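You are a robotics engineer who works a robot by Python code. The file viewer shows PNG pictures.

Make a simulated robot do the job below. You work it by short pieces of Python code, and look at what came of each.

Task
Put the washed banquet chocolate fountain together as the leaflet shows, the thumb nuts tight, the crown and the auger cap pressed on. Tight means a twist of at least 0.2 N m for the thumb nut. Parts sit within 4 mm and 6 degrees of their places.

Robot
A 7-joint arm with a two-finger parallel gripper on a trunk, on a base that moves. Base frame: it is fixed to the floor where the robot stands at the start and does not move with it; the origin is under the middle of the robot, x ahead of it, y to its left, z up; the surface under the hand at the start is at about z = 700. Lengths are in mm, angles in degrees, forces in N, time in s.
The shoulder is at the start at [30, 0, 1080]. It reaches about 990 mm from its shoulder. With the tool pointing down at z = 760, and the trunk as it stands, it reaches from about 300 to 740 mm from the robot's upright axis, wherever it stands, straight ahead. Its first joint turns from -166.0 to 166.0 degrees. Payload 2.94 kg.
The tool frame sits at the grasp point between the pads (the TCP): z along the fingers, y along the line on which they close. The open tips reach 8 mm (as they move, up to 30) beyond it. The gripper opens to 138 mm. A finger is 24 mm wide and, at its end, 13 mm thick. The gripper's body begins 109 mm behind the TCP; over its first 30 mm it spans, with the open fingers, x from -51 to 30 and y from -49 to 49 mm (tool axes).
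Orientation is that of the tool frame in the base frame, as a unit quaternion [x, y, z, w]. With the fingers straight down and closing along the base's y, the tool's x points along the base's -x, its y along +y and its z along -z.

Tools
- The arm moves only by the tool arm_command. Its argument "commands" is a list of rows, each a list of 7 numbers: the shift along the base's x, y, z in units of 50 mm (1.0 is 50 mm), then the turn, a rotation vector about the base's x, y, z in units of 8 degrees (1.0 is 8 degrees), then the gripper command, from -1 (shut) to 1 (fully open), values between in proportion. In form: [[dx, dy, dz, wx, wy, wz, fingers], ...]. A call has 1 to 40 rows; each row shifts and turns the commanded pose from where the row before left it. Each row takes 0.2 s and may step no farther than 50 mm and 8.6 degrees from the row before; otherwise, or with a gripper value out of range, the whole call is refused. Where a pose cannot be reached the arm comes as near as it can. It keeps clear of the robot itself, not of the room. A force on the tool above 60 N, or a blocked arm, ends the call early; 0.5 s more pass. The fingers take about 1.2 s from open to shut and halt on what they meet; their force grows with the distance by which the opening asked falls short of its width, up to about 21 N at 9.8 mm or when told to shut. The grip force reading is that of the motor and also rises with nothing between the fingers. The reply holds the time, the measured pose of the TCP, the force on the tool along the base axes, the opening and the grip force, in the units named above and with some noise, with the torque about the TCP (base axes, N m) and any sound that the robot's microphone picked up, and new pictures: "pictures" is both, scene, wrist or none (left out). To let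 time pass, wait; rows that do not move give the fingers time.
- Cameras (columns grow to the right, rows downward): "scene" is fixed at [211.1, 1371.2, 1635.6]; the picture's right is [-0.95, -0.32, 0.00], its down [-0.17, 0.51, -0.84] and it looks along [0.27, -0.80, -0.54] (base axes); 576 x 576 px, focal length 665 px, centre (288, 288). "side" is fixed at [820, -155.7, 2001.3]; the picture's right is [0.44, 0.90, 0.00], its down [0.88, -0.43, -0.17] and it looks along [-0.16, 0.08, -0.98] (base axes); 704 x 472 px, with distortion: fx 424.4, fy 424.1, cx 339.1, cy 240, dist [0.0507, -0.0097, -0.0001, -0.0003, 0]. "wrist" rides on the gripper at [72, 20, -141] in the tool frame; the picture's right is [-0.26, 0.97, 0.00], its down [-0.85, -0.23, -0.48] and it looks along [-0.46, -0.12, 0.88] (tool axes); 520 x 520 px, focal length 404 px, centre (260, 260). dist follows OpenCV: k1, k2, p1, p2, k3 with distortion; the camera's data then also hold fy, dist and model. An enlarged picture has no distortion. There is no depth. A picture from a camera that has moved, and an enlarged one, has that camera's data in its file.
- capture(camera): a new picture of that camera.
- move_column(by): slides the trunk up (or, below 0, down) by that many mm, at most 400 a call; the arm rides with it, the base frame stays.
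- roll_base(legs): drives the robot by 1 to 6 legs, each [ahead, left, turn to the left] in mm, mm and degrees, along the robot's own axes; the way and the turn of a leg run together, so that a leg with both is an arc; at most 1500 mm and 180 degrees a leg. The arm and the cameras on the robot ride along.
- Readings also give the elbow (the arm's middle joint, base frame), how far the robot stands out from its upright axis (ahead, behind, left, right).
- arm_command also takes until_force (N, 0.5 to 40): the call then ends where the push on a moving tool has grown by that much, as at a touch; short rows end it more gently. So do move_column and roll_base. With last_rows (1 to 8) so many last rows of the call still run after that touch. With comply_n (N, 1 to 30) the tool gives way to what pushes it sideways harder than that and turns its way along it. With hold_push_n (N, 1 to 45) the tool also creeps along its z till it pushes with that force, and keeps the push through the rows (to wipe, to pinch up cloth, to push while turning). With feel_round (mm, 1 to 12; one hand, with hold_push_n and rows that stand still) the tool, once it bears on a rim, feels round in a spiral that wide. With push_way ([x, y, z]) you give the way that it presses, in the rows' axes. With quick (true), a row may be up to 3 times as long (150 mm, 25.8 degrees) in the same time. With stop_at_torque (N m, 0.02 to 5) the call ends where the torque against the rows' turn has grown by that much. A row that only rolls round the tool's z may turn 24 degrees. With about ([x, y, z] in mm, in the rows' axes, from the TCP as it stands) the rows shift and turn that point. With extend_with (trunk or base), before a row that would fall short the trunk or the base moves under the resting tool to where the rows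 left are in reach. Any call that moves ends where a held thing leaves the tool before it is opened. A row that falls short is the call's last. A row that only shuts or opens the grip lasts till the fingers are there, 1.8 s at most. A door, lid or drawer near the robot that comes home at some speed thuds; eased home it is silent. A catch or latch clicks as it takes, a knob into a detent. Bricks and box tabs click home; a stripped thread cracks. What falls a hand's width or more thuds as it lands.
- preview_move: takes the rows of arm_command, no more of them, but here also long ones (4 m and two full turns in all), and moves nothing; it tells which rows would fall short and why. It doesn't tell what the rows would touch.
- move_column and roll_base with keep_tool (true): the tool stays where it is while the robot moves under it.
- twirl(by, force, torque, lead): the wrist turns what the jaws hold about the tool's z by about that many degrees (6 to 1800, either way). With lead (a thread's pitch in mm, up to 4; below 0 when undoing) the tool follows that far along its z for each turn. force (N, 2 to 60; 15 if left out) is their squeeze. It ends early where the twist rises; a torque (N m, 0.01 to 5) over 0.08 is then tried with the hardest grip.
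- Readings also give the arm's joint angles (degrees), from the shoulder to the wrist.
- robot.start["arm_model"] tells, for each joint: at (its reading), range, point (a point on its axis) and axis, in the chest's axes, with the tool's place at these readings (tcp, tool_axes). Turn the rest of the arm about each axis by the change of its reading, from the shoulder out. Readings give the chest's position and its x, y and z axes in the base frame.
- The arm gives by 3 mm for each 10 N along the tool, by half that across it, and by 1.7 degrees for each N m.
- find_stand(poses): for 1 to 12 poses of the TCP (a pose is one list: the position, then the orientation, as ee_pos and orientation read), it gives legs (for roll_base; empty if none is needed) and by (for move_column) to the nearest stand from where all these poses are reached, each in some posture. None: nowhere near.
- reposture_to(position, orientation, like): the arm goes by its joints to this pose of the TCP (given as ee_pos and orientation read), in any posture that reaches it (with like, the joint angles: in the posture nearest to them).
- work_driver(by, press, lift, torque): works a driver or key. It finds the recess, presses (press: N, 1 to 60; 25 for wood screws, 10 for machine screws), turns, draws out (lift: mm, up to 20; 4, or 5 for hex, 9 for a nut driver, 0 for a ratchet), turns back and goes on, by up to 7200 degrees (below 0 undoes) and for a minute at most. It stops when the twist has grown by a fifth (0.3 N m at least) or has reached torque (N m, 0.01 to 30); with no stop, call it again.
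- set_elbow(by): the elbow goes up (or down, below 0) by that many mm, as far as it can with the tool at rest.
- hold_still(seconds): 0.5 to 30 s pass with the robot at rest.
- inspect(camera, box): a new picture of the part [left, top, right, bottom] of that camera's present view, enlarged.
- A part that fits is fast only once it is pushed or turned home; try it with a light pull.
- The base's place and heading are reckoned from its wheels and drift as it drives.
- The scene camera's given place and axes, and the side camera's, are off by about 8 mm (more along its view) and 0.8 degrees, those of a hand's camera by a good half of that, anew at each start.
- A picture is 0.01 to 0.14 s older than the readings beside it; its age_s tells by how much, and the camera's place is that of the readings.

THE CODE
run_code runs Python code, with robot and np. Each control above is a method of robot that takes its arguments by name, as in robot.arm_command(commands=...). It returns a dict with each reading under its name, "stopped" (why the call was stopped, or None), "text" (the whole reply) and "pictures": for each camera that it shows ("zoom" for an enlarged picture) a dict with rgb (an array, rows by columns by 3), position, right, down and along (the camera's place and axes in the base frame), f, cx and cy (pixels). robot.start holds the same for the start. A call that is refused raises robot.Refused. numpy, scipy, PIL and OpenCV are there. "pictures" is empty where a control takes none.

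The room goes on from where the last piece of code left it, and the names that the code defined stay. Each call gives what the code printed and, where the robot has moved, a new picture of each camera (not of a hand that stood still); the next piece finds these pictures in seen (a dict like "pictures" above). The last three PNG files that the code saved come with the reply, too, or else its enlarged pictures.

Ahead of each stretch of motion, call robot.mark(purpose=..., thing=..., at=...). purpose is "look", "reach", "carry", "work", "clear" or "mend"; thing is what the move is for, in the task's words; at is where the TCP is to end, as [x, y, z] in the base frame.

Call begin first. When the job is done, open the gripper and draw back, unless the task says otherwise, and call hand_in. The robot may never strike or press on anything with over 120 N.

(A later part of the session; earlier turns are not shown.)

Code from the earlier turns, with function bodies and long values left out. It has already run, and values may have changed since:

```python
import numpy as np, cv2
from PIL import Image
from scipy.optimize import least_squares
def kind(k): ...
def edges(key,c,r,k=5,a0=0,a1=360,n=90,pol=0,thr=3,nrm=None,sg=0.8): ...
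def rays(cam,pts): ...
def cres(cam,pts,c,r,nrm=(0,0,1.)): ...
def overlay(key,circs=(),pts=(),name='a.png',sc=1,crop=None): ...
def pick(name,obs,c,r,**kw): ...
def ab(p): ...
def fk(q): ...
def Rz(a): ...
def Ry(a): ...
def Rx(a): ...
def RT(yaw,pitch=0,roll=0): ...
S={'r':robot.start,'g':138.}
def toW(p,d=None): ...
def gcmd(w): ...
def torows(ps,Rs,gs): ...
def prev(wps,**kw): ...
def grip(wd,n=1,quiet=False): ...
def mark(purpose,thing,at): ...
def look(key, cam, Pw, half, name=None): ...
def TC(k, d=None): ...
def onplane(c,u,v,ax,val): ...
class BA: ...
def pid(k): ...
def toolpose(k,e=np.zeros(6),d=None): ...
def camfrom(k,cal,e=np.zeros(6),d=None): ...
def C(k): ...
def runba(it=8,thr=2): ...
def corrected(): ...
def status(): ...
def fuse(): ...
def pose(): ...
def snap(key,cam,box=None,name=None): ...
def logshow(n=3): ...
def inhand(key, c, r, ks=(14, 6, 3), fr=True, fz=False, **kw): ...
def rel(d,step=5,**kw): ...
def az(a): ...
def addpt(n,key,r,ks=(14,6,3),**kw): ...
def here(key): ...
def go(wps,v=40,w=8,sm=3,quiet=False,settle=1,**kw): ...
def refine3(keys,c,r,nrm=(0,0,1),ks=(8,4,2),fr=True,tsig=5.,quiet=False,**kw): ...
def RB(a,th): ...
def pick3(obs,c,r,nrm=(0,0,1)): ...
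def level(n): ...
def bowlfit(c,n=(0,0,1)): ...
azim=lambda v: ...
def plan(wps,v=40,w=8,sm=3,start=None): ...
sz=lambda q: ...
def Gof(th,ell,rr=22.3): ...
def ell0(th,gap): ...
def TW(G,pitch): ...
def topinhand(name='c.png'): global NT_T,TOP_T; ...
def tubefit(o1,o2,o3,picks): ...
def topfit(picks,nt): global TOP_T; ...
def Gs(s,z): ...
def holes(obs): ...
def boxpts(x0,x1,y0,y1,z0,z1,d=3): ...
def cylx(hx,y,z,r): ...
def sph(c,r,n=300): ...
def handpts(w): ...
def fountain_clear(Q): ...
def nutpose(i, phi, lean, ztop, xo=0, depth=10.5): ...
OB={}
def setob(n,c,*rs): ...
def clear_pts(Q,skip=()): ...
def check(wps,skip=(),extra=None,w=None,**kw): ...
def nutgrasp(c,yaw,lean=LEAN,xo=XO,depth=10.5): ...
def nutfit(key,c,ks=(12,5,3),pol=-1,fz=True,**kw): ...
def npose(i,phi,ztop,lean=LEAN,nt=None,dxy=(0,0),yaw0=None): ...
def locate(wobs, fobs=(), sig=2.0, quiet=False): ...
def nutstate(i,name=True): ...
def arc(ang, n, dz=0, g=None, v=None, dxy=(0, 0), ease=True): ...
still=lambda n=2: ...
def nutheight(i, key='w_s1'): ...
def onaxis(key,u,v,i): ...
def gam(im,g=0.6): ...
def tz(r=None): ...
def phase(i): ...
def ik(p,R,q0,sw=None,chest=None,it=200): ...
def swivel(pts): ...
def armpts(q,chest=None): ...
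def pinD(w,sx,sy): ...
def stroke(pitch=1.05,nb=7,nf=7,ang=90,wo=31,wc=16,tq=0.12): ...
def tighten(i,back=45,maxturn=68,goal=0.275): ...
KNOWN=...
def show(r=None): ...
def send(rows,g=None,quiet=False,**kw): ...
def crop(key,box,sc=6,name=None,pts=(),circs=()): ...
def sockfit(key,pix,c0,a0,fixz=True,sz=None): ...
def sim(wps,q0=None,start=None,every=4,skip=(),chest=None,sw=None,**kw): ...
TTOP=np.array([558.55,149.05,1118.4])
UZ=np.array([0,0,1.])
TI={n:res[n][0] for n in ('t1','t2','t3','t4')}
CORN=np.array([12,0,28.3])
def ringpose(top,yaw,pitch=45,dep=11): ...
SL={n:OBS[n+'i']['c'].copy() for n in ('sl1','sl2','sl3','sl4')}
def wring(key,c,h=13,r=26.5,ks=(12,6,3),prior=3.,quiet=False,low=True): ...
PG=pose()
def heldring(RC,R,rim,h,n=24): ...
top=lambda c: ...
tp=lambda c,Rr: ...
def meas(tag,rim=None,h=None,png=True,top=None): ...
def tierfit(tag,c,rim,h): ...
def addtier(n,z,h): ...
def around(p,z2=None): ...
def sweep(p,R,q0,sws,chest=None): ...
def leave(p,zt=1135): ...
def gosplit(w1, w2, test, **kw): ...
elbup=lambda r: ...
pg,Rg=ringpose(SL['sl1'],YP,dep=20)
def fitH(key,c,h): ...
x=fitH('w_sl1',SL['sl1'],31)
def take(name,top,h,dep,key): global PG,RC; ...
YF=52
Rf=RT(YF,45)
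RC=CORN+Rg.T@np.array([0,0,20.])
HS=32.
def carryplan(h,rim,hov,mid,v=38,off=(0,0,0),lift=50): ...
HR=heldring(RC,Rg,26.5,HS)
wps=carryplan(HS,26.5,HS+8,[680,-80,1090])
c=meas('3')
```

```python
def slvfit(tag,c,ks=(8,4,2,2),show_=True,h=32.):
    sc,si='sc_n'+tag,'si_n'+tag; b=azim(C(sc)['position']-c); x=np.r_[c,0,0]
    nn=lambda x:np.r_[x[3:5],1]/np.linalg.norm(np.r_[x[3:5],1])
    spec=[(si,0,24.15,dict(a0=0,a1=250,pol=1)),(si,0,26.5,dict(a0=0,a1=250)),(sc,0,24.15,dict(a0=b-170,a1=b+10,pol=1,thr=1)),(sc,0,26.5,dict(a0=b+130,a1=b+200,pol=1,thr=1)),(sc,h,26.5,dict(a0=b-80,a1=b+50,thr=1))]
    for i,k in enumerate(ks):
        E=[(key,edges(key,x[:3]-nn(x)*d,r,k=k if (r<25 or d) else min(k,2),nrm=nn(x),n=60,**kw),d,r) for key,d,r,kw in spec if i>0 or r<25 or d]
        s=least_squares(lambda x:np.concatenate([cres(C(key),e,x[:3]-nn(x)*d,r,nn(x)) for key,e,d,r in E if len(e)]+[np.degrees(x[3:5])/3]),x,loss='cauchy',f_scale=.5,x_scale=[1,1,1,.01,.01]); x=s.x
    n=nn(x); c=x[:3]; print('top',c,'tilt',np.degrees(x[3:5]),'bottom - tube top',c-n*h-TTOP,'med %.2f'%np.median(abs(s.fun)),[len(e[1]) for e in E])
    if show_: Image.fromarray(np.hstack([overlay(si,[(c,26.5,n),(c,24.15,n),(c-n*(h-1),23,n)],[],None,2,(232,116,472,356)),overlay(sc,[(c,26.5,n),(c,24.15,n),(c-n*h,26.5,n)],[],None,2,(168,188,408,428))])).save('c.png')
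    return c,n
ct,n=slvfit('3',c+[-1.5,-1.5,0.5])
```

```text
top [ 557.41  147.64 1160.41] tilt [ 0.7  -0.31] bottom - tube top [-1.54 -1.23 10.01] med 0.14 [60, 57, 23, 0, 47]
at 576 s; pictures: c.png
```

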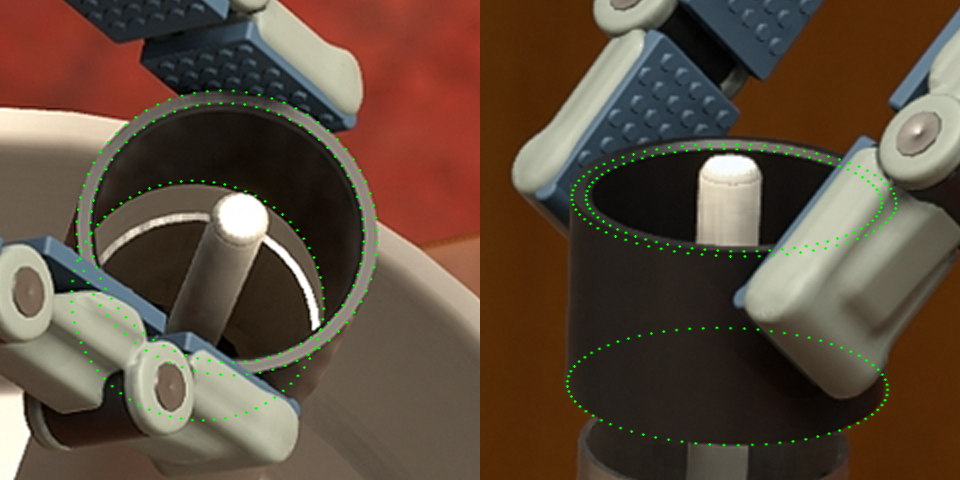

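```python
def slvfit(tag,c,ks=(6,3,2,2),show_=True,h=32.,freeh=False):
    sc,si='sc_n'+tag,'si_n'+tag; b=azim(C(sc)['position']-c); a=azim(c-C(si)['position']); x=np.r_[c,0,0,h]
    nn=lambda x:np.r_[x[3:5],1]/np.linalg.norm(np.r_[x[3:5],1])
    spec=[(si,0,24.15,dict(a0=0,a1=250,pol=1),0),(si,0,26.5,dict(a0=0,a1=250),1),(si,1,23.05,dict(a0=a-55,a1=a+55,thr=2),1),(sc,0,26.5,dict(a0=b+125,a1=b+175,thr=1),1),(sc,0,24.15,dict(a0=b-100,a1=b+10,pol=1,thr=1),0),(sc,1,26.5,dict(a0=b-80,a1=b+50,thr=1),0)]
    dd=lambda x,d,r:d*(x[5]-(1 if r<24 else 0))
    for i,k in enumerate(ks):
        E=[(key,edges(key,x[:3]-nn(x)*dd(x,d,r),r,k=k if not late else max(k,3.5) if key==sc else k,nrm=nn(x),n=60,**kw),d,r) for key,d,r,kw,late in spec if i>0 or not late]
        s=least_squares(lambda x:np.concatenate([cres(C(key),e,x[:3]-nn(x)*dd(x,d,r),r,nn(x)) for key,e,d,r in E if len(e)]+[np.degrees(x[3:5])/3,[(x[5]-h)/(3 if freeh else .01)]]),x,loss='cauchy',f_scale=.5,x_scale=[1,1,1,.01,.01,1]); x=s.x
    n=nn(x); c=x[:3]; h=x[5]; print('top',c,'h %.1f'%h,'tilt',np.degrees(x[3:5]),'bottom - tube top',c-n*h-TTOP,'med %.2f'%np.median(abs(s.fun)),[len(e[1]) for e in E])
    if show_: Image.fromarray(np.hstack([overlay(si,[(c,26.5,n),(c,24.15,n),(c-n*(h-1),23,n)],[],None,2,(232,116,472,356)),overlay(sc,[(c,26.5,n),(c,24.15,n),(c-n*h,26.5,n)],[],None,2,(168,188,408,428))])).save('c.png')
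    return c,n,h
ct,n,h_=slvfit('3',ct+[0,0,.5],freeh=True)
```

```text
top [ 557.57  147.34 1161.05] h 32.7 tilt [-0.16 -0.75] bottom - tube top [-0.89 -1.29  9.9 ] med 0.22 [60, 58, 58, 56, 46, 48]
at 576 s; pictures: c.png
```

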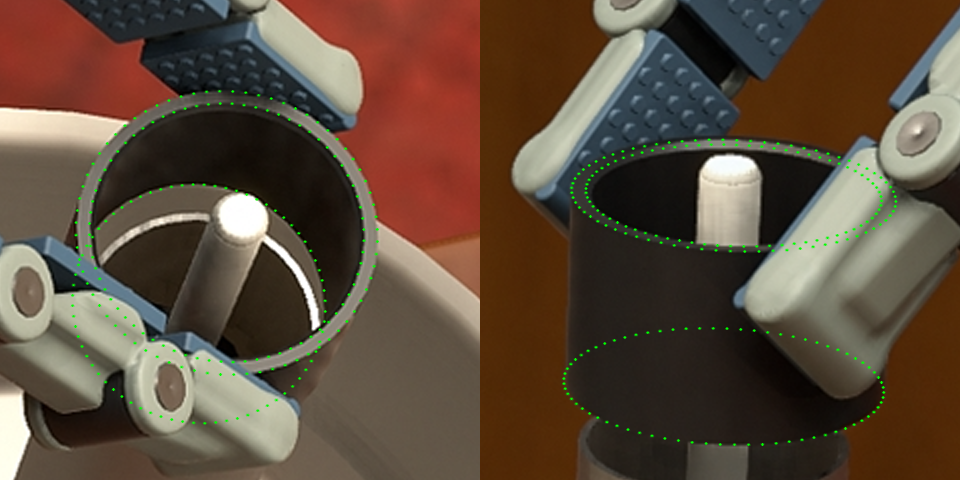

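```python
HS=32.5
def slide(ct,d,zend,gap,uf=6):
    # d: xy offset of the ring's mouth from the tube; gap: its height over the tube
    p,R=pose(); TZ=ct[2]-p[2]; q=p+[-d[0],-d[1],-(gap-3)]
    r=go([(q,None,None,3.5),(q-[0,0,30],None,None,4)],sm=1,settle=0,until_force=uf); print('top z %.1f'%(pose()[0][2]+TZ))
    if r['stopped']: return r,TZ
    p,R=pose(); dz=p[2]+TZ-zend
    r=go([(p-[0,0,dz-7],None,None,10),(p-[0,0,dz+8],None,None,2.5)],sm=1,settle=0,until_force=uf); print('top z %.1f'%(pose()[0][2]+TZ),'wanted',zend)
    return r,TZ
r,TZ=slide(ct,(-1.1,-1.3),941,9.9)
look('sc_e','scene',np.r_[TTOP[:2],930],50,'a.png')
```

```text
t 578.6 tcp [ 552.38  141.33 1132.02] z [0.437, 0.555, -0.708] yaw 51.9 F [0.1, 0.2, -0.4]  T [-0.01, 0.0, -0.01] w 52.7 gf 21.0 q [80.3, 51.5, 92.0, 132.8, -48.3, 21.7, -13.7]
top z 1124.4
   >> ["stopped in row 23: the force on the tool changed by as much as was asked; the commanded pose now lies on the row's line, as far along as the tool got"]
t 587.0 tcp [553.3  141.55 950.96] z [0.439, 0.555, -0.707] yaw 51.8 F [-0.5, 0.8, 1.0]  T [0.0, -0.05, -0.02] w 52.7 gf 21.9 q [47.8, 49.0, 41.8, 133.6, -54.2, -15.4, -18.6]
top z 943.3 wanted 941
at 587 s; pictures: scene, wrist, side, a.png
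```

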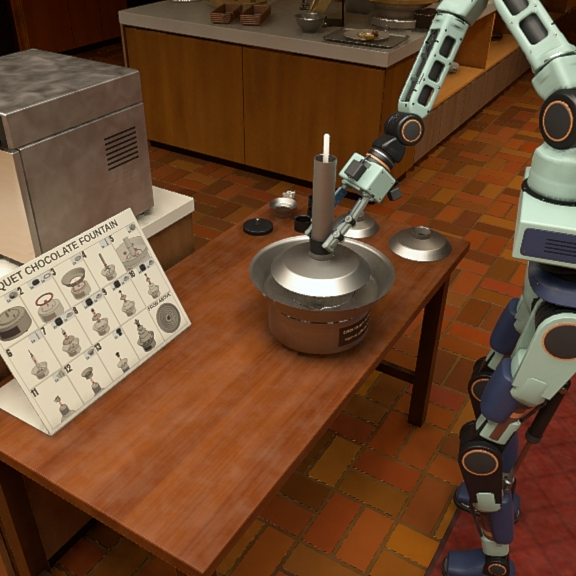

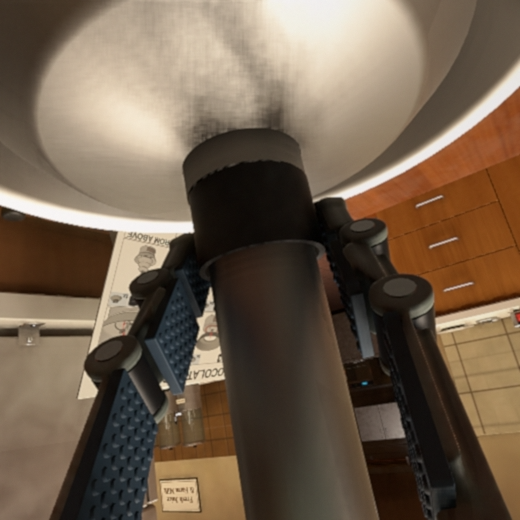

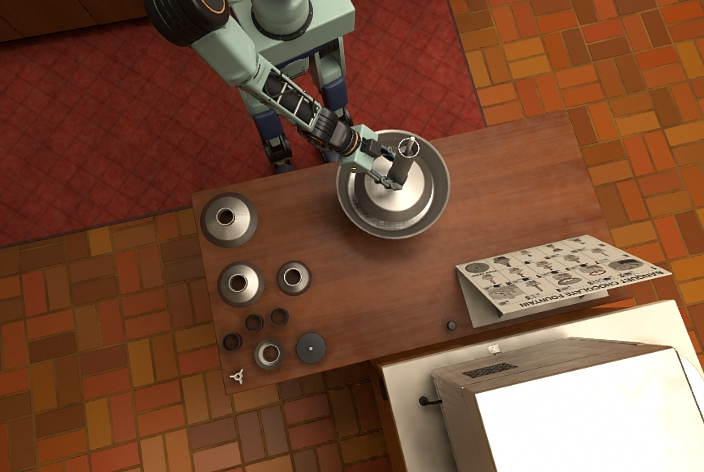

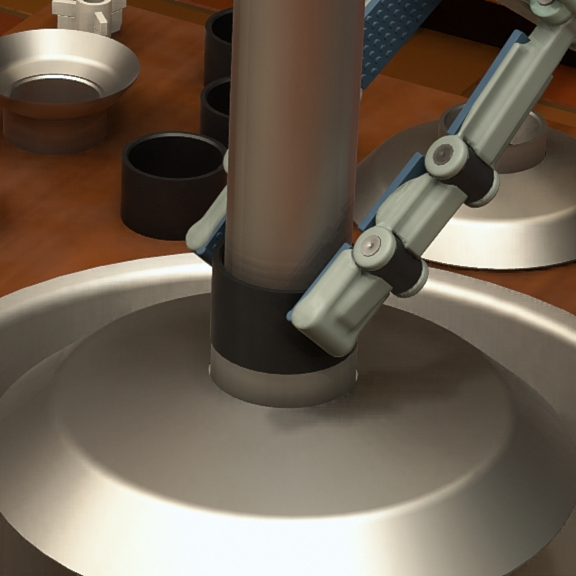

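```python
setob('f_s1',TTOP,(26.5,908,941.5))
def leave2(p,up=45):
    f2=az(YF); l2=az(YF+90); a=p-f2*58+[0,0,up]
    return [(p-f2*14+[0,0,14],None,None,15),(a,None,None,28),(a-l2*75-f2*12,RT(YF-10,45),None,38)]
def topart(name,top,yaw,dep,via,hov,cur,wo=70,run=True):
    p,R=pose(); pg,Rg=ringpose(top,yaw,dep=dep); g0=S['g']; S['g']=72
    wps=leave2(p)+[(v,RT(y,45),None,45) for v,y in via]+[(pg+[0,0,hov+35],Rg,wo,40),(pg+[0,0,hov],Rg,wo,22)]
    check(wps,skip=(cur,)); q,st=sim(wps,every=4); S['g']=g0
    return wps,pg,Rg
wps,pg,Rg=topart('t2',TI['t2'],-15,11,[([490,-160,940],12)],22,'f_s1')
```

```text
20 rows [(12.2, 'tube', 'tip', 1), (15.9, 't2', 'tip', 19), (21.8, 'f_t1', 'tip', 0), (58.1, 'table', 'tip', 19)] | every row is in reach
0 [551. 139. 954.] q [ 49.  49.  42. 134. -55. -15. -18.] e 0.0 dq 1 sw -31 elbow [ 312. -157. 1444.] wrist [ 432.  -12. 1147.] table 99
4 [539.  77. 994.] q [ 72.  51.  59. 137. -79.  -2.   1.] e 0.0 dq 7 sw -42 elbow [ 222. -224. 1438.] wrist [ 410.  -66. 1186.] table 99
8 [529. -62. 967.] q [ 75.  44.  40. 137. -64. -18.  -8.] e 0.0 dq 5 sw -27 elbow [ 197. -210. 1467.] wrist [ 357. -148. 1160.] table 99
12 [ 464. -202.  909.] q [ 82.  50.  25. 135. -56. -29. -17.] e 0.0 dq 4 sw -20 elbow [ 160. -248. 1433.] wrist [ 272. -219. 1101.] table 99
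16 [ 399. -309.  826.] q [ 88.  63.  16. 125. -51. -36. -20.] e 0.0 dq 3 sw -17 elbow [ 128. -292. 1360.] wrist [ 211. -268. 1019.] table 99
19 [ 389. -325.  784.] q [ 88.  70.  14. 120. -50. -38. -22.] e 0.0 dq 1 sw -16 elbow [ 126. -306. 1318.] wrist [ 203. -275.  977.] table 99
at 587 s; pictures: scene, wrist, side
```

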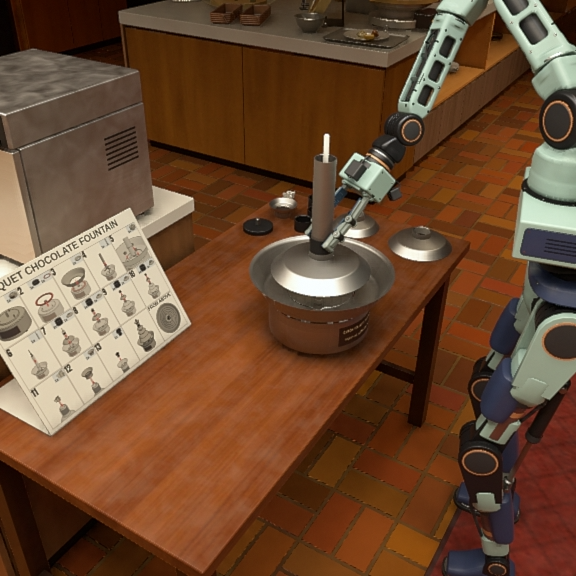

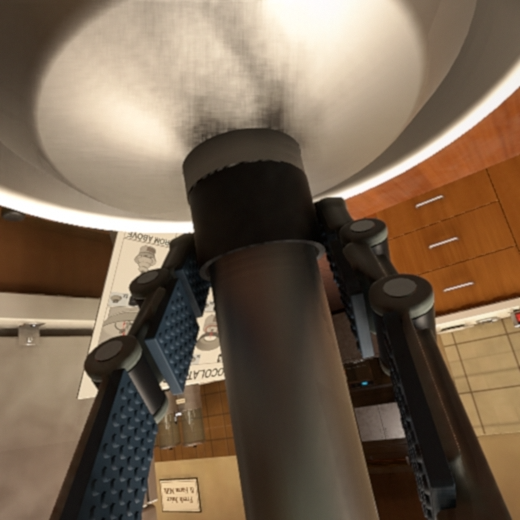

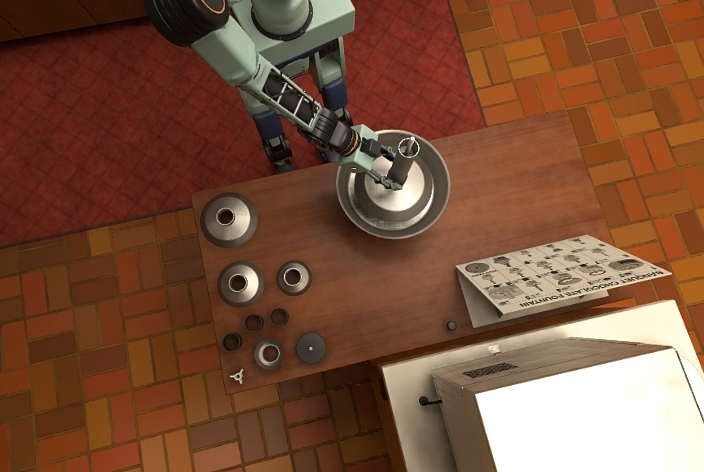

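```python
mark('clear','sleeve',wps[1][0]); grip(72,quiet=True); mark('reach','second tier',pg); r=go(wps)
look('w_t2','wrist',TI['t2'],55); cw=wring('w_t2',TI['t2']+[0,0,1]); overlay('w_t2',[(cw,26.5),(cw-[0,0,13],26.5)],[],'a.png');
```

```text
t 592.2 tcp [ 388.69 -325.62  782.49] z [0.685, -0.178, -0.706] yaw -14.8 F [0.1, 0.4, -0.3]  T [0.04, 0.02, 0.0] w 69.3 gf 0.1 q [91.4, 70.9, 17.0, 119.0, -51.2, -35.3, -24.0]
ring [ 400.62 -326.81  746.81] shift [0.73 1.07 1.08] med 0.23 [39, 58]
at 592 s; pictures: scene, wrist, side, a.png
```

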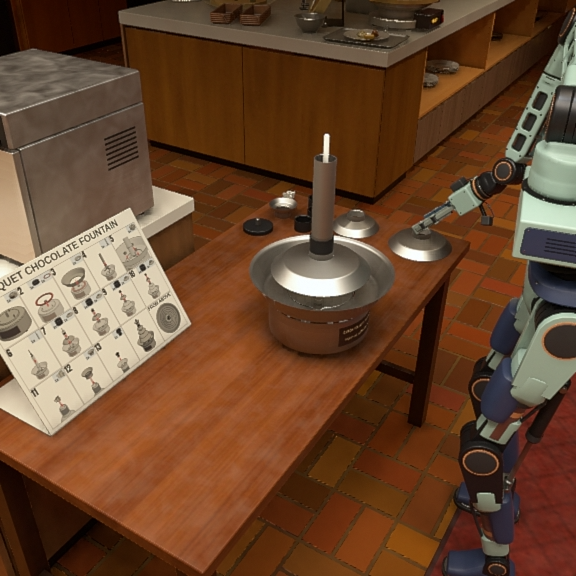

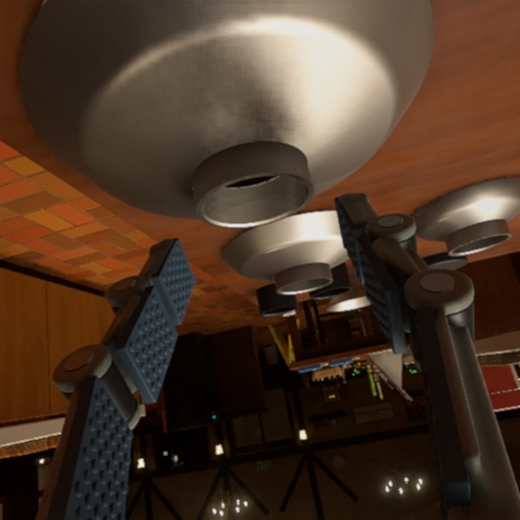

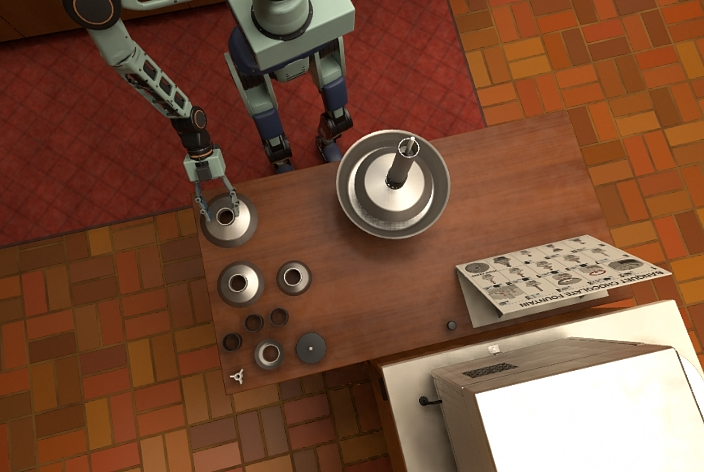

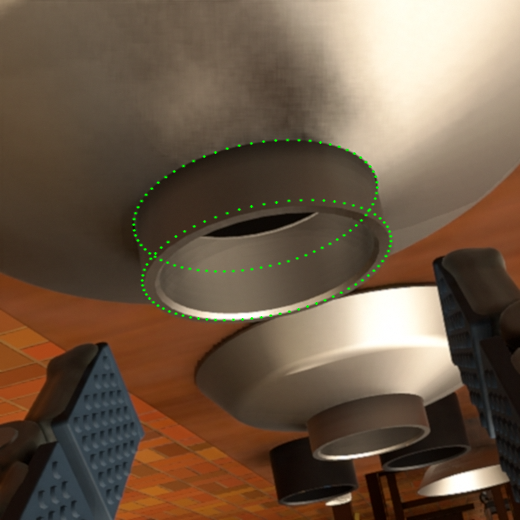

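```python
r=take('t2',cw,13,11,'w_t2')
HR=heldring(RC,PG[1],90.5,44.7); wps=carryplan(44.7,90.5,22+8,[520,-170,1040],v=30,off=(.8,1.2,-1))
check(wps,extra=HR,w=53,sm=4); q,st=sim(wps,every=4,sm=4)
```

```text
ring [ 400.62 -326.8   746.82] shift [0.   0.01 0.  ] med 0.20 [39, 57]
4 rows [(37.5, 'table', 'tip', 3), (128.6, 't3', 'tip', 3), (188.8, 't4', 'tip', 3), (288.9, 'sl3', 'tip', 3)] | every row is in reach
t 594.2 tcp [ 389.05 -323.29  764.43] z [0.686, -0.18, -0.705] yaw -14.9 F [-1.3, -1.1, 0.2] [0.12, -0.64, 0.03] T [-0.07, 0.02, 0.03] w 52.6 gf 20.8 q [90.7, 73.7, 16.2, 117.1, -50.8, -36.4, -24.9]
ring [ 399.42 -325.53  747.24] shift [-1.2   1.27  0.42] med 0.31 [56, 44]
top in tool [ 4.73  0.44 19.64]
37 rows [(5.0, 'table', 'held', 0), (16.6, 'tube', 'held', 36), (20.1, 'auger', 'held', 36), (45.4, 't3', 'held', 0)] | every row is in reach
0 [ 389. -323.  767.] q [ 91.  73.  16. 118. -51. -37. -25.] e 0.0 dq 0 sw -20 elbow [ 111. -310. 1296.] wrist [ 202. -274.  959.] table 99
4 [ 394. -317.  815.] q [ 91.  66.  18. 123. -51. -34. -23.] e 0.0 dq 3 sw -20 elbow [ 108. -297. 1343.] wrist [ 207. -273. 1006.] table 99
8 [ 434. -268.  905.] q [ 93.  52.  28. 131. -60. -25. -15.] e 0.0 dq 3 sw -24 elbow [ 106. -260. 1421.] wrist [ 241. -260. 1096.] table 99
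12 [ 480. -211.  997.] q [ 95.  40.  42. 133. -93. -18.  22.] e 0.0 dq 14 sw -25 elbow [ 106. -206. 1486.] wrist [ 290. -246. 1189.] table 99
16 [ 521. -147. 1085.] q [  83.   23.   39.  130. -117.  -32.   54.] e 0.0 dq 6 sw -14 elbow [ 147. -115. 1547.] wrist [ 344. -224. 1277.] table 99
20 [ 552.  -70. 1167.] q [  76.   13.   42.  123. -128.  -46.   69.] e 0.0 dq 3 sw -9 elbow [ 152.  -51. 1571.] wrist [ 399. -186. 1360.] table 99
24 [ 577.   11. 1241.] q [  70.    8.   46.  114. -134.  -56.   80.] e 0.0 dq 2 sw -7 elbow [ 155.  -19. 1578.] wrist [ 453. -136. 1433.] table 99
28 [ 560.  110. 1248.] q [  66.   -2.   51.  121. -124.  -55.   81.] e 0.0 dq 3 sw 2 elbow [ 134.   47. 1586.] wrist [ 441.  -42. 1440.] table 99
32 [ 553.  142. 1204.] q [  63.    1.   54.  128. -120.  -45.   77.] e 0.0 dq 3 sw -1 elbow [ 142.   35. 1585.] wrist [ 435.  -10. 1396.] table 99
36 [ 553.  142. 1165.] q [  61.    8.   55.  131. -118.  -37.   71.] e 0.0 dq 1 sw -7 elbow [ 163.   -1. 1579.] wrist [ 435.  -10. 1357.] table 99
at 594 s; pictures: scene, wrist, side, a.png
```

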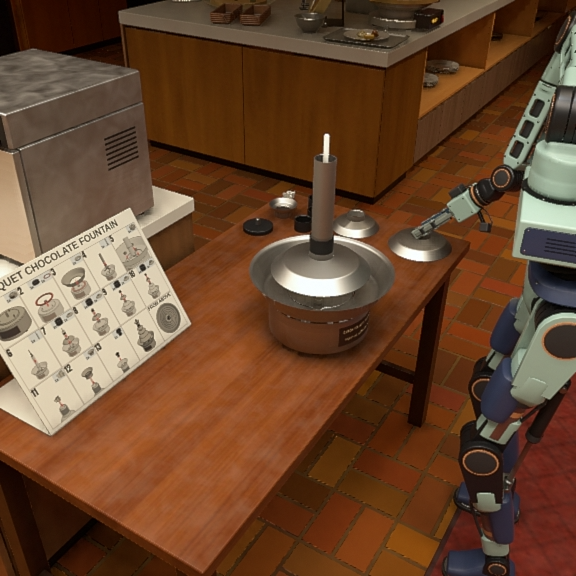

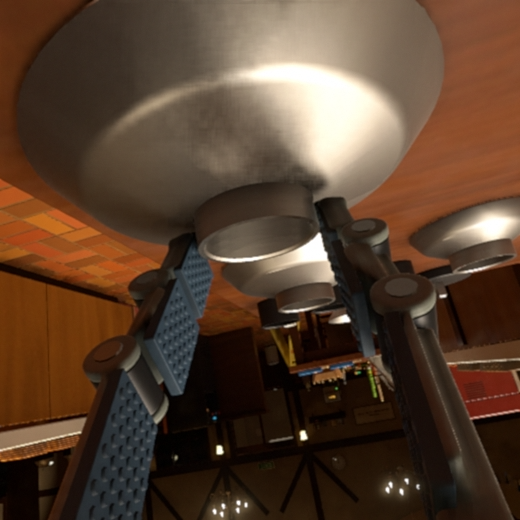

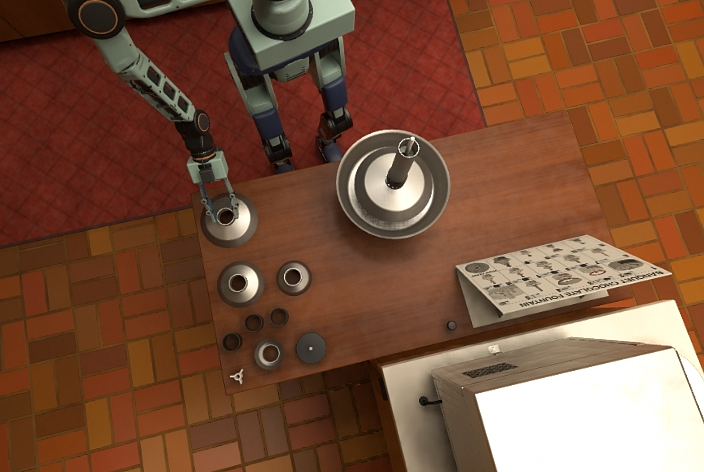

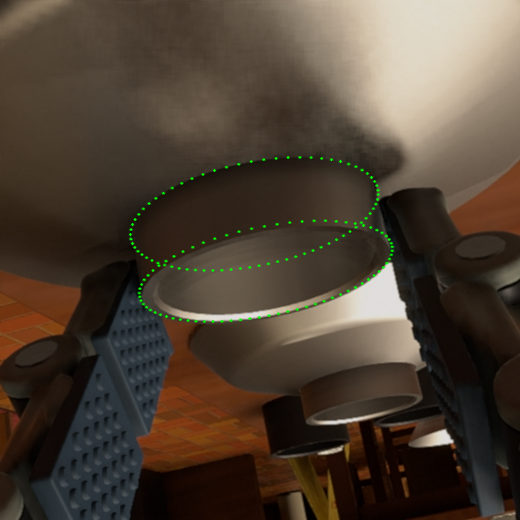

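```python
def carryplan(h,rim,hov,mid,v=38,off=(0,0,0),lift=50,ym=None):
    p,R=pose(); zt=1167+h+20; t=lambda c,Rr:np.array(c)-Rr@RC; y0=azim(R[:,2]); Rm=RT((y0+YF)/2 if ym is None else ym,45); o=np.array(off)
    return [(p+[0,0,lift*.4],None,None,10),(p+[0,0,lift],None,None,20),(t(mid,Rm),Rm,None,v),(t([590,max(149-rim-45,20) if rim>60 else 60,zt+4],Rf),Rf,None,v),(t([559,146,zt],Rf),Rf,None,min(v,28)),(t(TTOP*[1,1,0]+[0,0,zt-18]+o,Rf),Rf,None,14),(t(TTOP+[0,0,hov]+o,Rf),Rf,None,16)]
wps=carryplan(44.7,90.5,22+8,[530,-190,1070],v=30,off=(.8,1.2,-1),ym=0)
check(wps,extra=HR,w=53,sm=4); q,st=sim(wps,every=3,sm=4)
```

```text
37 rows [(5.0, 'table', 'held', 0), (16.6, 'tube', 'held', 36), (20.1, 'auger', 'held', 36), (45.4, 't3', 'held', 0)] | every row is in reach
0 [ 389. -323.  767.] q [ 91.  73.  16. 118. -51. -37. -25.] e 0.0 dq 0 sw -20 elbow [ 111. -310. 1296.] wrist [ 202. -274.  959.] table 99
3 [ 390. -322.  797.] q [ 91.  69.  17. 121. -50. -36. -24.] e 0.0 dq 2 sw -20 elbow [ 109. -303. 1326.] wrist [ 204. -273.  989.] table 99
6 [ 412. -300.  862.] q [ 90.  58.  21. 129. -48. -33. -22.] e 0.0 dq 4 sw -20 elbow [ 117. -278. 1389.] wrist [ 223. -259. 1054.] table 99
9 [ 447. -264.  936.] q [ 89.  46.  29. 135. -47. -27. -17.] e 0.0 dq 4 sw -21 elbow [ 126. -234. 1455.] wrist [ 256. -237. 1128.] table 99
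12 [ 482. -228. 1009.] q [ 93.  35.  42. 138. -50. -18.  -6.] e 0.0 dq 6 sw -23 elbow [ 116. -184. 1505.] wrist [ 290. -214. 1201.] table 99
15 [ 515. -189. 1080.] q [108.  34.  70. 137. -71.  -2.  19.] e 0.0 dq 12 sw -32 elbow [  70. -169. 1515.] wrist [ 323. -194. 1272.] table 99
18 [ 539. -128. 1139.] q [113.  54.  94. 132. -57.  24.  -4.] e 0.0 dq 7 sw -58 elbow [  24. -236. 1438.] wrist [ 355. -181. 1331.] table 99
21 [ 561.  -61. 1193.] q [104.  61. 102. 124. -45.  40. -19.] e 0.0 dq 5 sw -69 elbow [  63. -265. 1408.] wrist [ 400. -167. 1386.] table 99
24 [ 577.    7. 1241.] q [ 92.  63. 107. 115. -40.  51. -27.] e 0.0 dq 3 sw -75 elbow [ 127. -272. 1399.] wrist [ 449. -137. 1433.] table 99
27 [ 566.   85. 1251.] q [ 88.  58. 109. 119. -38.  47. -21.] e 0.0 dq 3 sw -69 elbow [ 150. -254. 1425.] wrist [ 447.  -67. 1443.] table 99
30 [ 554.  137. 1233.] q [ 85.  53. 108. 125. -39.  38. -15.] e 0.0 dq 3 sw -62 elbow [ 161. -233. 1450.] wrist [ 435.  -15. 1425.] table 99
33 [ 553.  142. 1188.] q [ 84.  53. 102. 129. -43.  31. -14.] e 0.0 dq 2 sw -59 elbow [ 171. -232. 1450.] wrist [ 435.  -10. 1381.] table 99
36 [ 553.  142. 1165.] q [ 82.  52.  98. 131. -45.  27. -14.] e 0.0 dq 1 sw -57 elbow [ 177. -231. 1449.] wrist [ 435.  -10. 1357.] table 99
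at 594 s; pictures: scene, wrist, side
```

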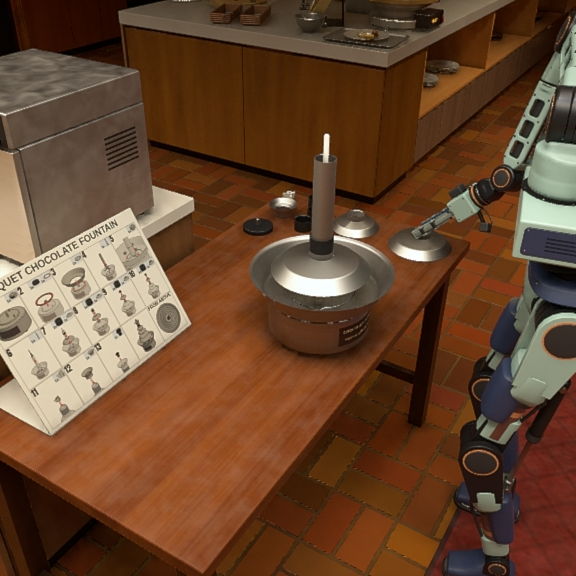

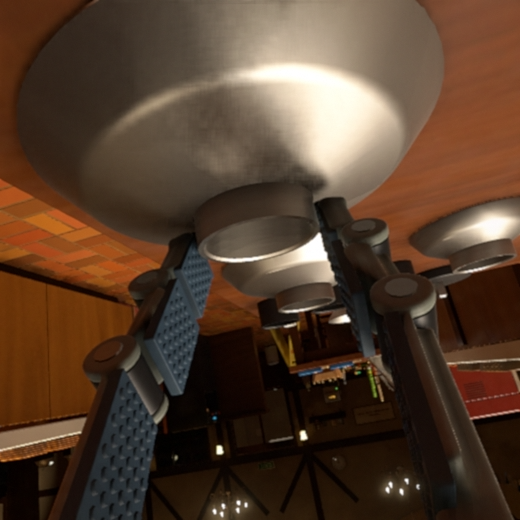

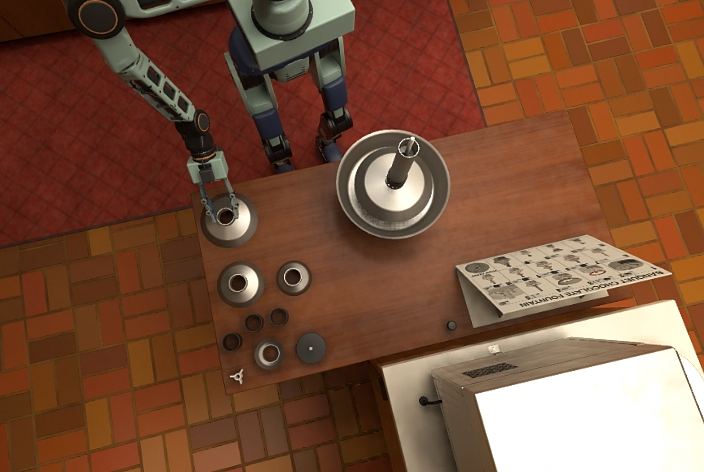

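```python
def tierfit(tag,c,rim,h):
    b=azim(C('sc_m'+tag)['position']-c); a=azim(c-C('si_n'+tag)['position'])
    cr,rr,n=refine3([('sc_m'+tag,dict(a0=b-85,a1=b+85)),('si_m'+tag,{})],c-[0,0,h],rim,ks=(8,4,2),fr=False)
    ct=cr+n*h
    for k in (4,3,2):
        E=[('si_n'+tag,edges('si_n'+tag,ct,26.5,k=k,pol=-1,nrm=n,a0=0,a1=250),0),('sc_n'+tag,edges('sc_n'+tag,ct-n*13,26.5,k=k,a0=b-80,a1=b+5,nrm=n,n=40,thr=1.5),13)]
        s=least_squares(lambda x:np.concatenate([cres(C(kk),e,x-n*d,26.5,n) for kk,e,d in E if len(e)]+[(x-cr-n*h)/.5]),ct,loss='cauchy',f_scale=.6); ct=s.x
    print('collar top',ct,'from rim',cr+n*h,'bottom - tube top',ct-n*21.5-TTOP,'med %.2f'%np.median(abs(s.fun)),[len(e) for _,e,_ in E])
    Image.fromarray(np.hstack([overlay('si_n'+tag,[(ct,26.5,n),(ct-n*20.5,23,n)],[],None,2,(232,116,472,356)),overlay('sc_n'+tag,[(ct,26.5,n),(ct-n*13,26.5,n)],[],None,2,(168,168,408,408))])).save('c.png')
    return ct,n
wps=carryplan(44.7,90.5,22+8,[545,-195,1070],v=30,off=(.8,1.2,-1),ym=-5)
mark('carry','second tier',np.r_[TTOP[:2],963]-Rf@RC); r=go(wps[:-2],sm=4,settle=1)
p,R=pose(); look('w_hold','wrist',p+R@RC,55); c3=wring('w_hold',p+R@RC,ks=(8,4,3))
if not r['stopped'] and np.linalg.norm(R.T@(c3-p)-RC)<2.5:
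    r=go(wps[-2:],settle=2); c=meas('4',90.5,44.7); ct,n=tierfit('4',c,90.5,44.7)
```

```text
t 601.2 tcp [ 552.94  137.31 1249.45] z [0.434, 0.555, -0.71] yaw 52.0 F [0.3, 0.7, -2.8]  T [-0.01, 0.02, -0.01] w 52.6 gf 20.5 q [85.9, 52.1, 110.7, 122.8, -37.0, 40.5, -15.6]
ring [ 558.25  144.91 1232.84] shift [-0.79 -0.93  0.66] med 0.35 [60, 45]
t 603.3 tcp [ 553.48  142.3  1164.13] z [0.432, 0.556, -0.71] yaw 52.2 F [0.3, -0.1, -2.8] [0.03, -0.13, -3.03] T [0.0, 0.01, 0.01] w 52.6 gf 20.8 q [82.4, 51.3, 97.9, 130.4, -43.5, 27.1, -15.5]
circle [ 560.8   151.94 1100.4 ] r 90.15 tilt [0.03 0.07] med 0.15 [88, 81]
collar top [ 560.48  152.59 1145.29] from rim [ 560.82  151.99 1145.1 ] bottom - tube top [1.92 3.51 5.39] med 0.19 [83, 39]
at 603 s; pictures: scene, wrist, side, c.png
```

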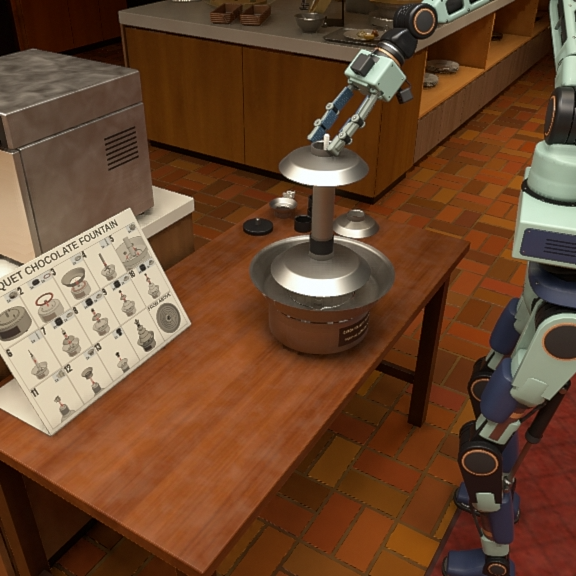

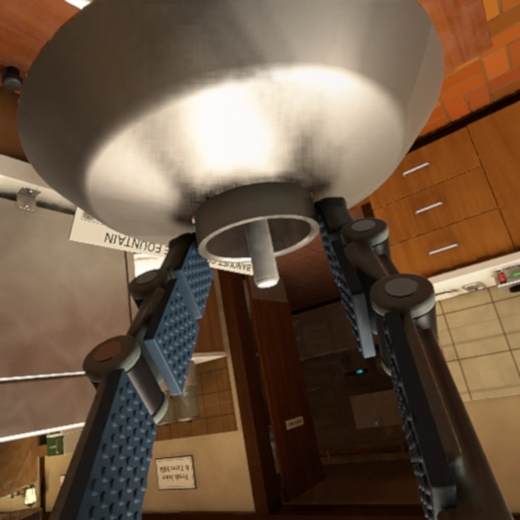

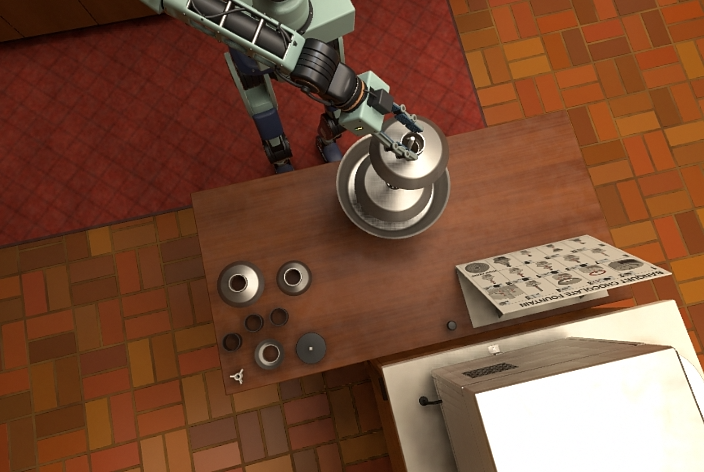

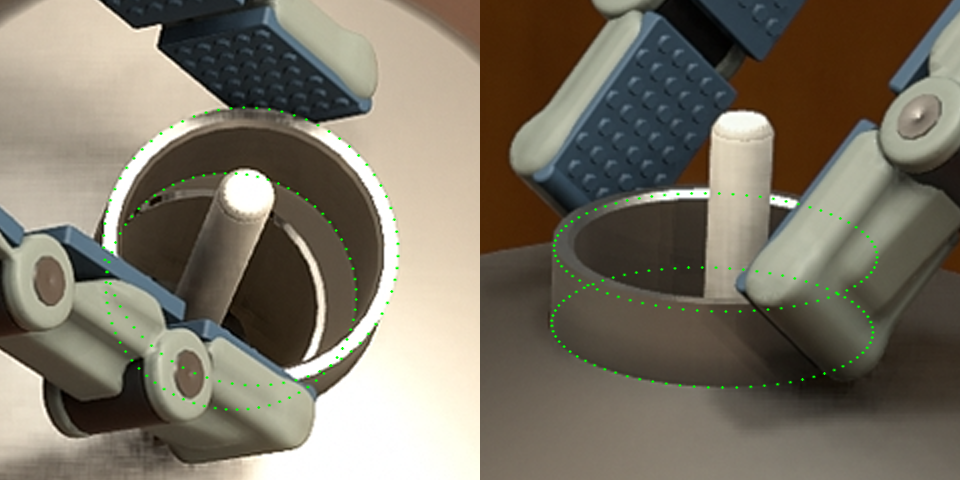

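```python
rel([-2.1,-3.2,-2.2],step=3,quiet=True); c=meas('4',90.5,44.7,top=ct+[-2.1,-3.2,-2.2]); ct,n=tierfit('4',c,90.5,44.7)
d=ct-n*21.5-TTOP; d[:2]+=[.17,-.3]; print(d)
if np.hypot(*d[:2])<1.2:
    r,TZ=slide(ct,d,941+21.5,max(d[2],3.5))
    look('sc_e','scene',np.r_[TTOP[:2],940],60,'a.png')
```

```text
circle [ 559.74  148.9  1098.28] r 90.12 tilt [ 0.01 -0.03] med 0.16 [88, 80]
collar top [ 559.46  149.45 1143.19] from rim [ 559.75  148.88 1142.98] bottom - tube top [0.9  0.41 3.29] med 0.18 [79, 40]
[1.07 0.11 3.29]
t 606.1 tcp [ 550.19  138.88 1130.73] z [0.432, 0.556, -0.71] yaw 52.1 F [0.4, -0.5, -3.0]  T [-0.04, 0.03, 0.01] w 52.6 gf 21.0 q [81.0, 51.1, 92.0, 132.8, -46.3, 21.9, -15.8]
top z 1112.0
   >> ["stopped in row 20: the force on the tool changed by as much as was asked; the commanded pose now lies on the row's line, as far along as the tool got"]
t 613.3 tcp [551.31 139.5  983.38] z [0.436, 0.559, -0.705] yaw 52.0 F [0.1, -0.9, 0.6]  T [0.07, 0.02, 0.01] w 52.6 gf 21.0 q [55.7, 47.3, 50.9, 134.9, -59.1, -9.3, -13.1]
top z 964.6 wanted 962.5
at 613 s; pictures: scene, wrist, side, c.png, a.png
```

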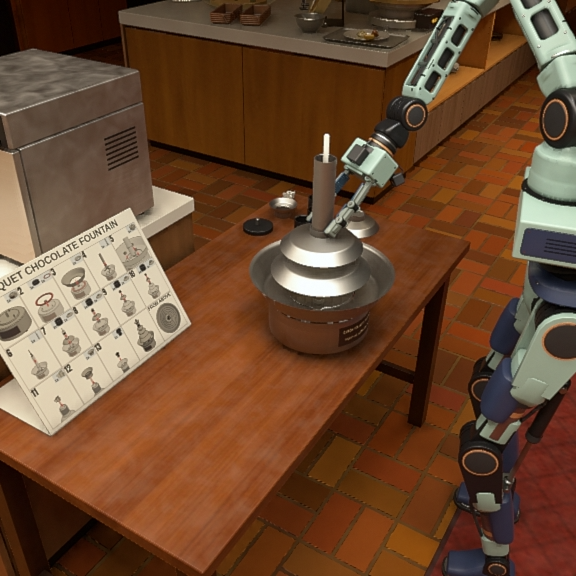

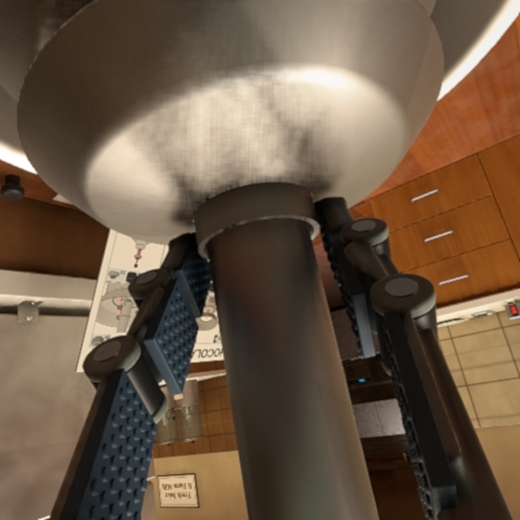

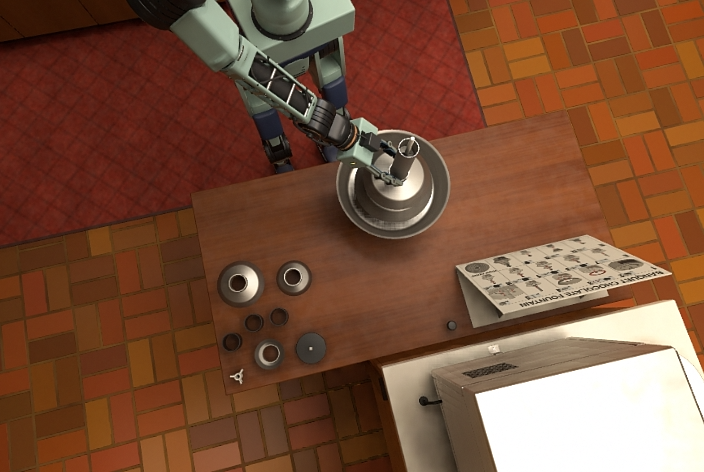

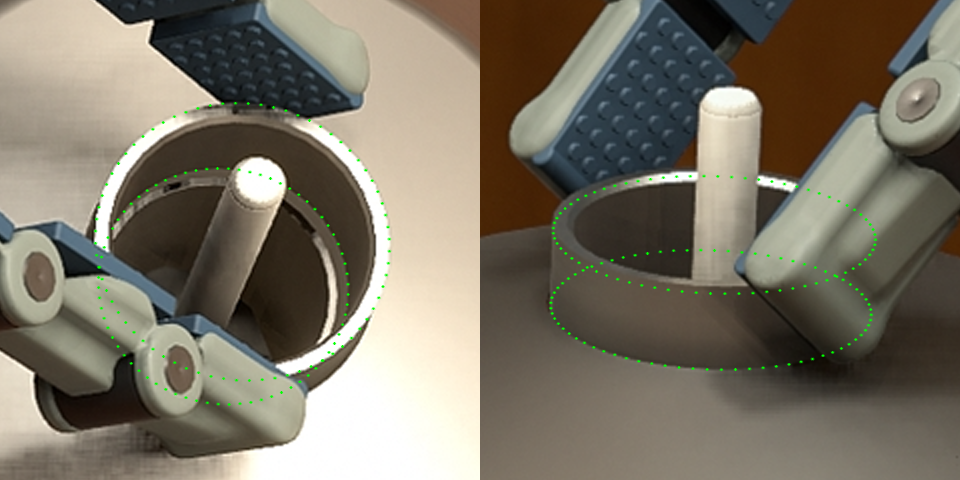

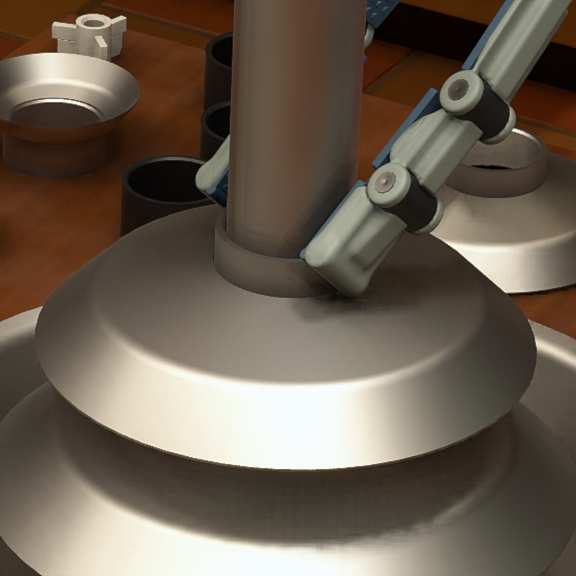

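```python
addtier('t2',963,44.7)
def yawscan(name,top,dep,w,yaws,pitch=45):
    H=handpts(w)
    for y in yaws:
        pg,Rg=ringpose(top,y,pitch,dep); best={}
        for k,v in H.items():
            for o,c in clear_pts(pg+v@Rg.T,(name,'table')).items():
                if c<best.get(o,(1e9,))[0]: best[o]=(round(float(c),1),o,k)
        wr=pg-Rg[:,2]*272-np.array(S['r']['chest position'])-[30,0,0]
        print(y,sorted(best.values())[:3],'wrist d %.0f az %.0f'%(np.linalg.norm(wr),azim(wr)))
yawscan('sl2',SL['sl2'],20,65,range(-60,31,15))
```

```text
-60 [(13.2, 'sl3', 'tip'), (37.4, 't3', 'link'), (41.8, 'stand', 'tip')] wrist d 636 az -18
-45 [(3.9, 'sl3', 'tip'), (33.0, 't3', 'link'), (40.1, 't4', 'cam')] wrist d 611 az -23
-30 [(1.1, 'sl3', 'tip'), (33.6, 't3', 'link'), (40.6, 't4', 'cam')] wrist d 602 az -29
-15 [(3.8, 'sl3', 'tip'), (33.7, 't4', 'link'), (38.8, 't3', 'link')] wrist d 609 az -34
0 [(-0.9, 'sl3', 'link'), (25.8, 't4', 'link'), (29.6, 'crown', 'tip')] wrist d 632 az -39
15 [(-1.6, 'sl3', 'link'), (21.3, 'crown', 'tip'), (22.5, 't4', 'link')] wrist d 667 az -43
30 [(1.1, 'sl3', 'link'), (17.7, 'crown', 'tip'), (23.0, 't4', 'link')] wrist d 711 az -45
at 613 s; pictures: none, as the robot has not moved
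```

```python
wps,pg,Rg=topart('sl2',SL['sl2'],-57,20,[([640,-130,960],0),([710,-260,860],-42)],32,'f_t2',wo=66)
S['g']=72; q,st=sim(wps+[(pg,Rg)],every=100); S['g']=38
RCs=CORN+Rg.T@np.array([0,0,20.]); t=lambda c,Rr:np.array(c)-Rr@RCs
w=[(pg+[0,0,50],Rg,None,20),(t([715,-220,930],RT(-20,45)),RT(-20,45)),(t([670,-100,1100],RT(15,45)),RT(15,45)),(t([590,60,1225],Rf),Rf),(t([558.5,149,1215],Rf),Rf,None,20),(t([558.5,149,1157],Rf),Rf,None,20)]
q,st=sim(w,q0=q,start=st,every=3)
```

```text
22 rows [(12.6, 'tube', 'tip', 0), (15.5, 'sl2', 'tip', 21), (21.7, 'f_s1', 'tip', 0), (30.6, 'sl3', 'tip', 21)] | every row is in reach
0 [549. 137. 987.] q [ 57.  47.  52. 135. -60.  -8. -13.] e 0.0 dq 1 sw -36 elbow [ 279. -175. 1452.] wrist [ 431.  -15. 1179.] table 99
4 [ 536.   76. 1026.] q [  65.   35.   50.  137. -102.  -17.   32.] e 0.0 dq 5 sw -26 elbow [ 222. -150. 1506.] wrist [ 408.  -68. 1218.] table 99
8 [601. -40. 997.] q [ 56.  36.  33. 131. -59. -20.   6.] e 0.0 dq 14 sw -19 elbow [ 254. -141. 1496.] wrist [ 423. -114. 1189.] table 99
12 [ 654. -156.  940.] q [ 35.  44.  10. 121. -17. -28.  -4.] e 0.0 dq 10 sw -7 elbow [ 334. -108. 1459.] wrist [ 463. -128. 1133.] table 99
16 [ 705. -250.  865.] q [ 16.  60.  -7. 100.  24. -24.  -4.] e 0.0 dq 11 sw 6 elbow [ 421.  -48. 1372.] wrist [ 556. -129. 1058.] table 99
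20 [ 737. -299.  779.] q [ -2.  85. -35.  73.  87.  -5. -25.] e 0.0 dq 17 sw 39 elbow [ 466.   40. 1225.] wrist [ 632. -138.  971.] auger 88
21 [ 737. -299.  771.] q [ -2.  86. -35.  72.  88.  -5. -25.] e 0.0 dq 1 sw 39 elbow [ 466.   38. 1219.] wrist [ 632. -138.  964.] auger 87
0 [549. 137. 987.] q [ 57.  47.  52. 135. -60.  -8. -13.] e 0.0 dq 1 sw -36 elbow [ 279. -175. 1452.] wrist [ 431.  -15. 1179.] table 99
22 [ 737. -299.  739.] q [  2.  89. -29.  67.  87.  -9. -28.] e 0.0 dq 2 sw 33 elbow [ 465.   17. 1199.] wrist [ 632. -138.  932.] table 99
0 [ 737. -299.  746.] q [  1.  88. -29.  68.  87.  -9. -28.] e 0.0 dq 1 sw 33 elbow [ 465.   18. 1205.] wrist [ 632. -138.  938.] table 99
3 [ 733. -289.  805.] q [  7.  75. -18.  80.  58. -15. -15.] e 0.0 dq 17 sw 19 elbow [ 457.  -12. 1286.] wrist [ 615. -137.  998.] table 99
6 [ 713. -239.  897.] q [ 25.  55.   3. 102.  17. -24. -12.] e 0.0 dq 11 sw -3 elbow [ 391.  -89. 1400.] wrist [ 547. -142. 1089.] table 99
9 [ 690. -181.  992.] q [ 44.  41.  22. 114.  -9. -16. -14.] e 0.0 dq 8 sw -14 elbow [ 301. -129. 1473.] wrist [ 500. -150. 1184.] table 99
12 [ 664. -117. 1086.] q [ 73.  38.  56. 118. -24.   3. -20.] e 0.0 dq 13 sw -31 elbow [ 200. -173. 1497.] wrist [ 475. -152. 1278.] table 99
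15 [ 627.  -38. 1161.] q [ 89.  44.  83. 119. -24.  23. -33.] e 0.0 dq 7 sw -46 elbow [ 141. -207. 1481.] wrist [ 461. -136. 1354.] table 99
18 [ 587.   44. 1223.] q [ 91.  48.  98. 117. -21.  39. -41.] e 0.0 dq 4 sw -55 elbow [ 135. -221. 1468.] wrist [ 461. -101. 1415.] table 99
21 [ 564.  103. 1228.] q [ 90.  45. 102. 122. -19.  35. -37.] e 0.0 dq 2 sw -52 elbow [ 137. -204. 1484.] wrist [ 446.  -49. 1420.] table 99
24 [ 551.  140. 1204.] q [ 88.  42. 101. 128. -19.  28. -34.] e 0.0 dq 3 sw -47 elbow [ 146. -189. 1497.] wrist [ 433.  -12. 1397.] table 99
27 [ 551.  140. 1165.] q [ 84.  42.  94. 131. -21.  22. -35.] e 0.0 dq 1 sw -46 elbow [ 162. -192. 1492.] wrist [ 433.  -12. 1358.] table 99
at 613 s; pictures: scene, wrist, side
```

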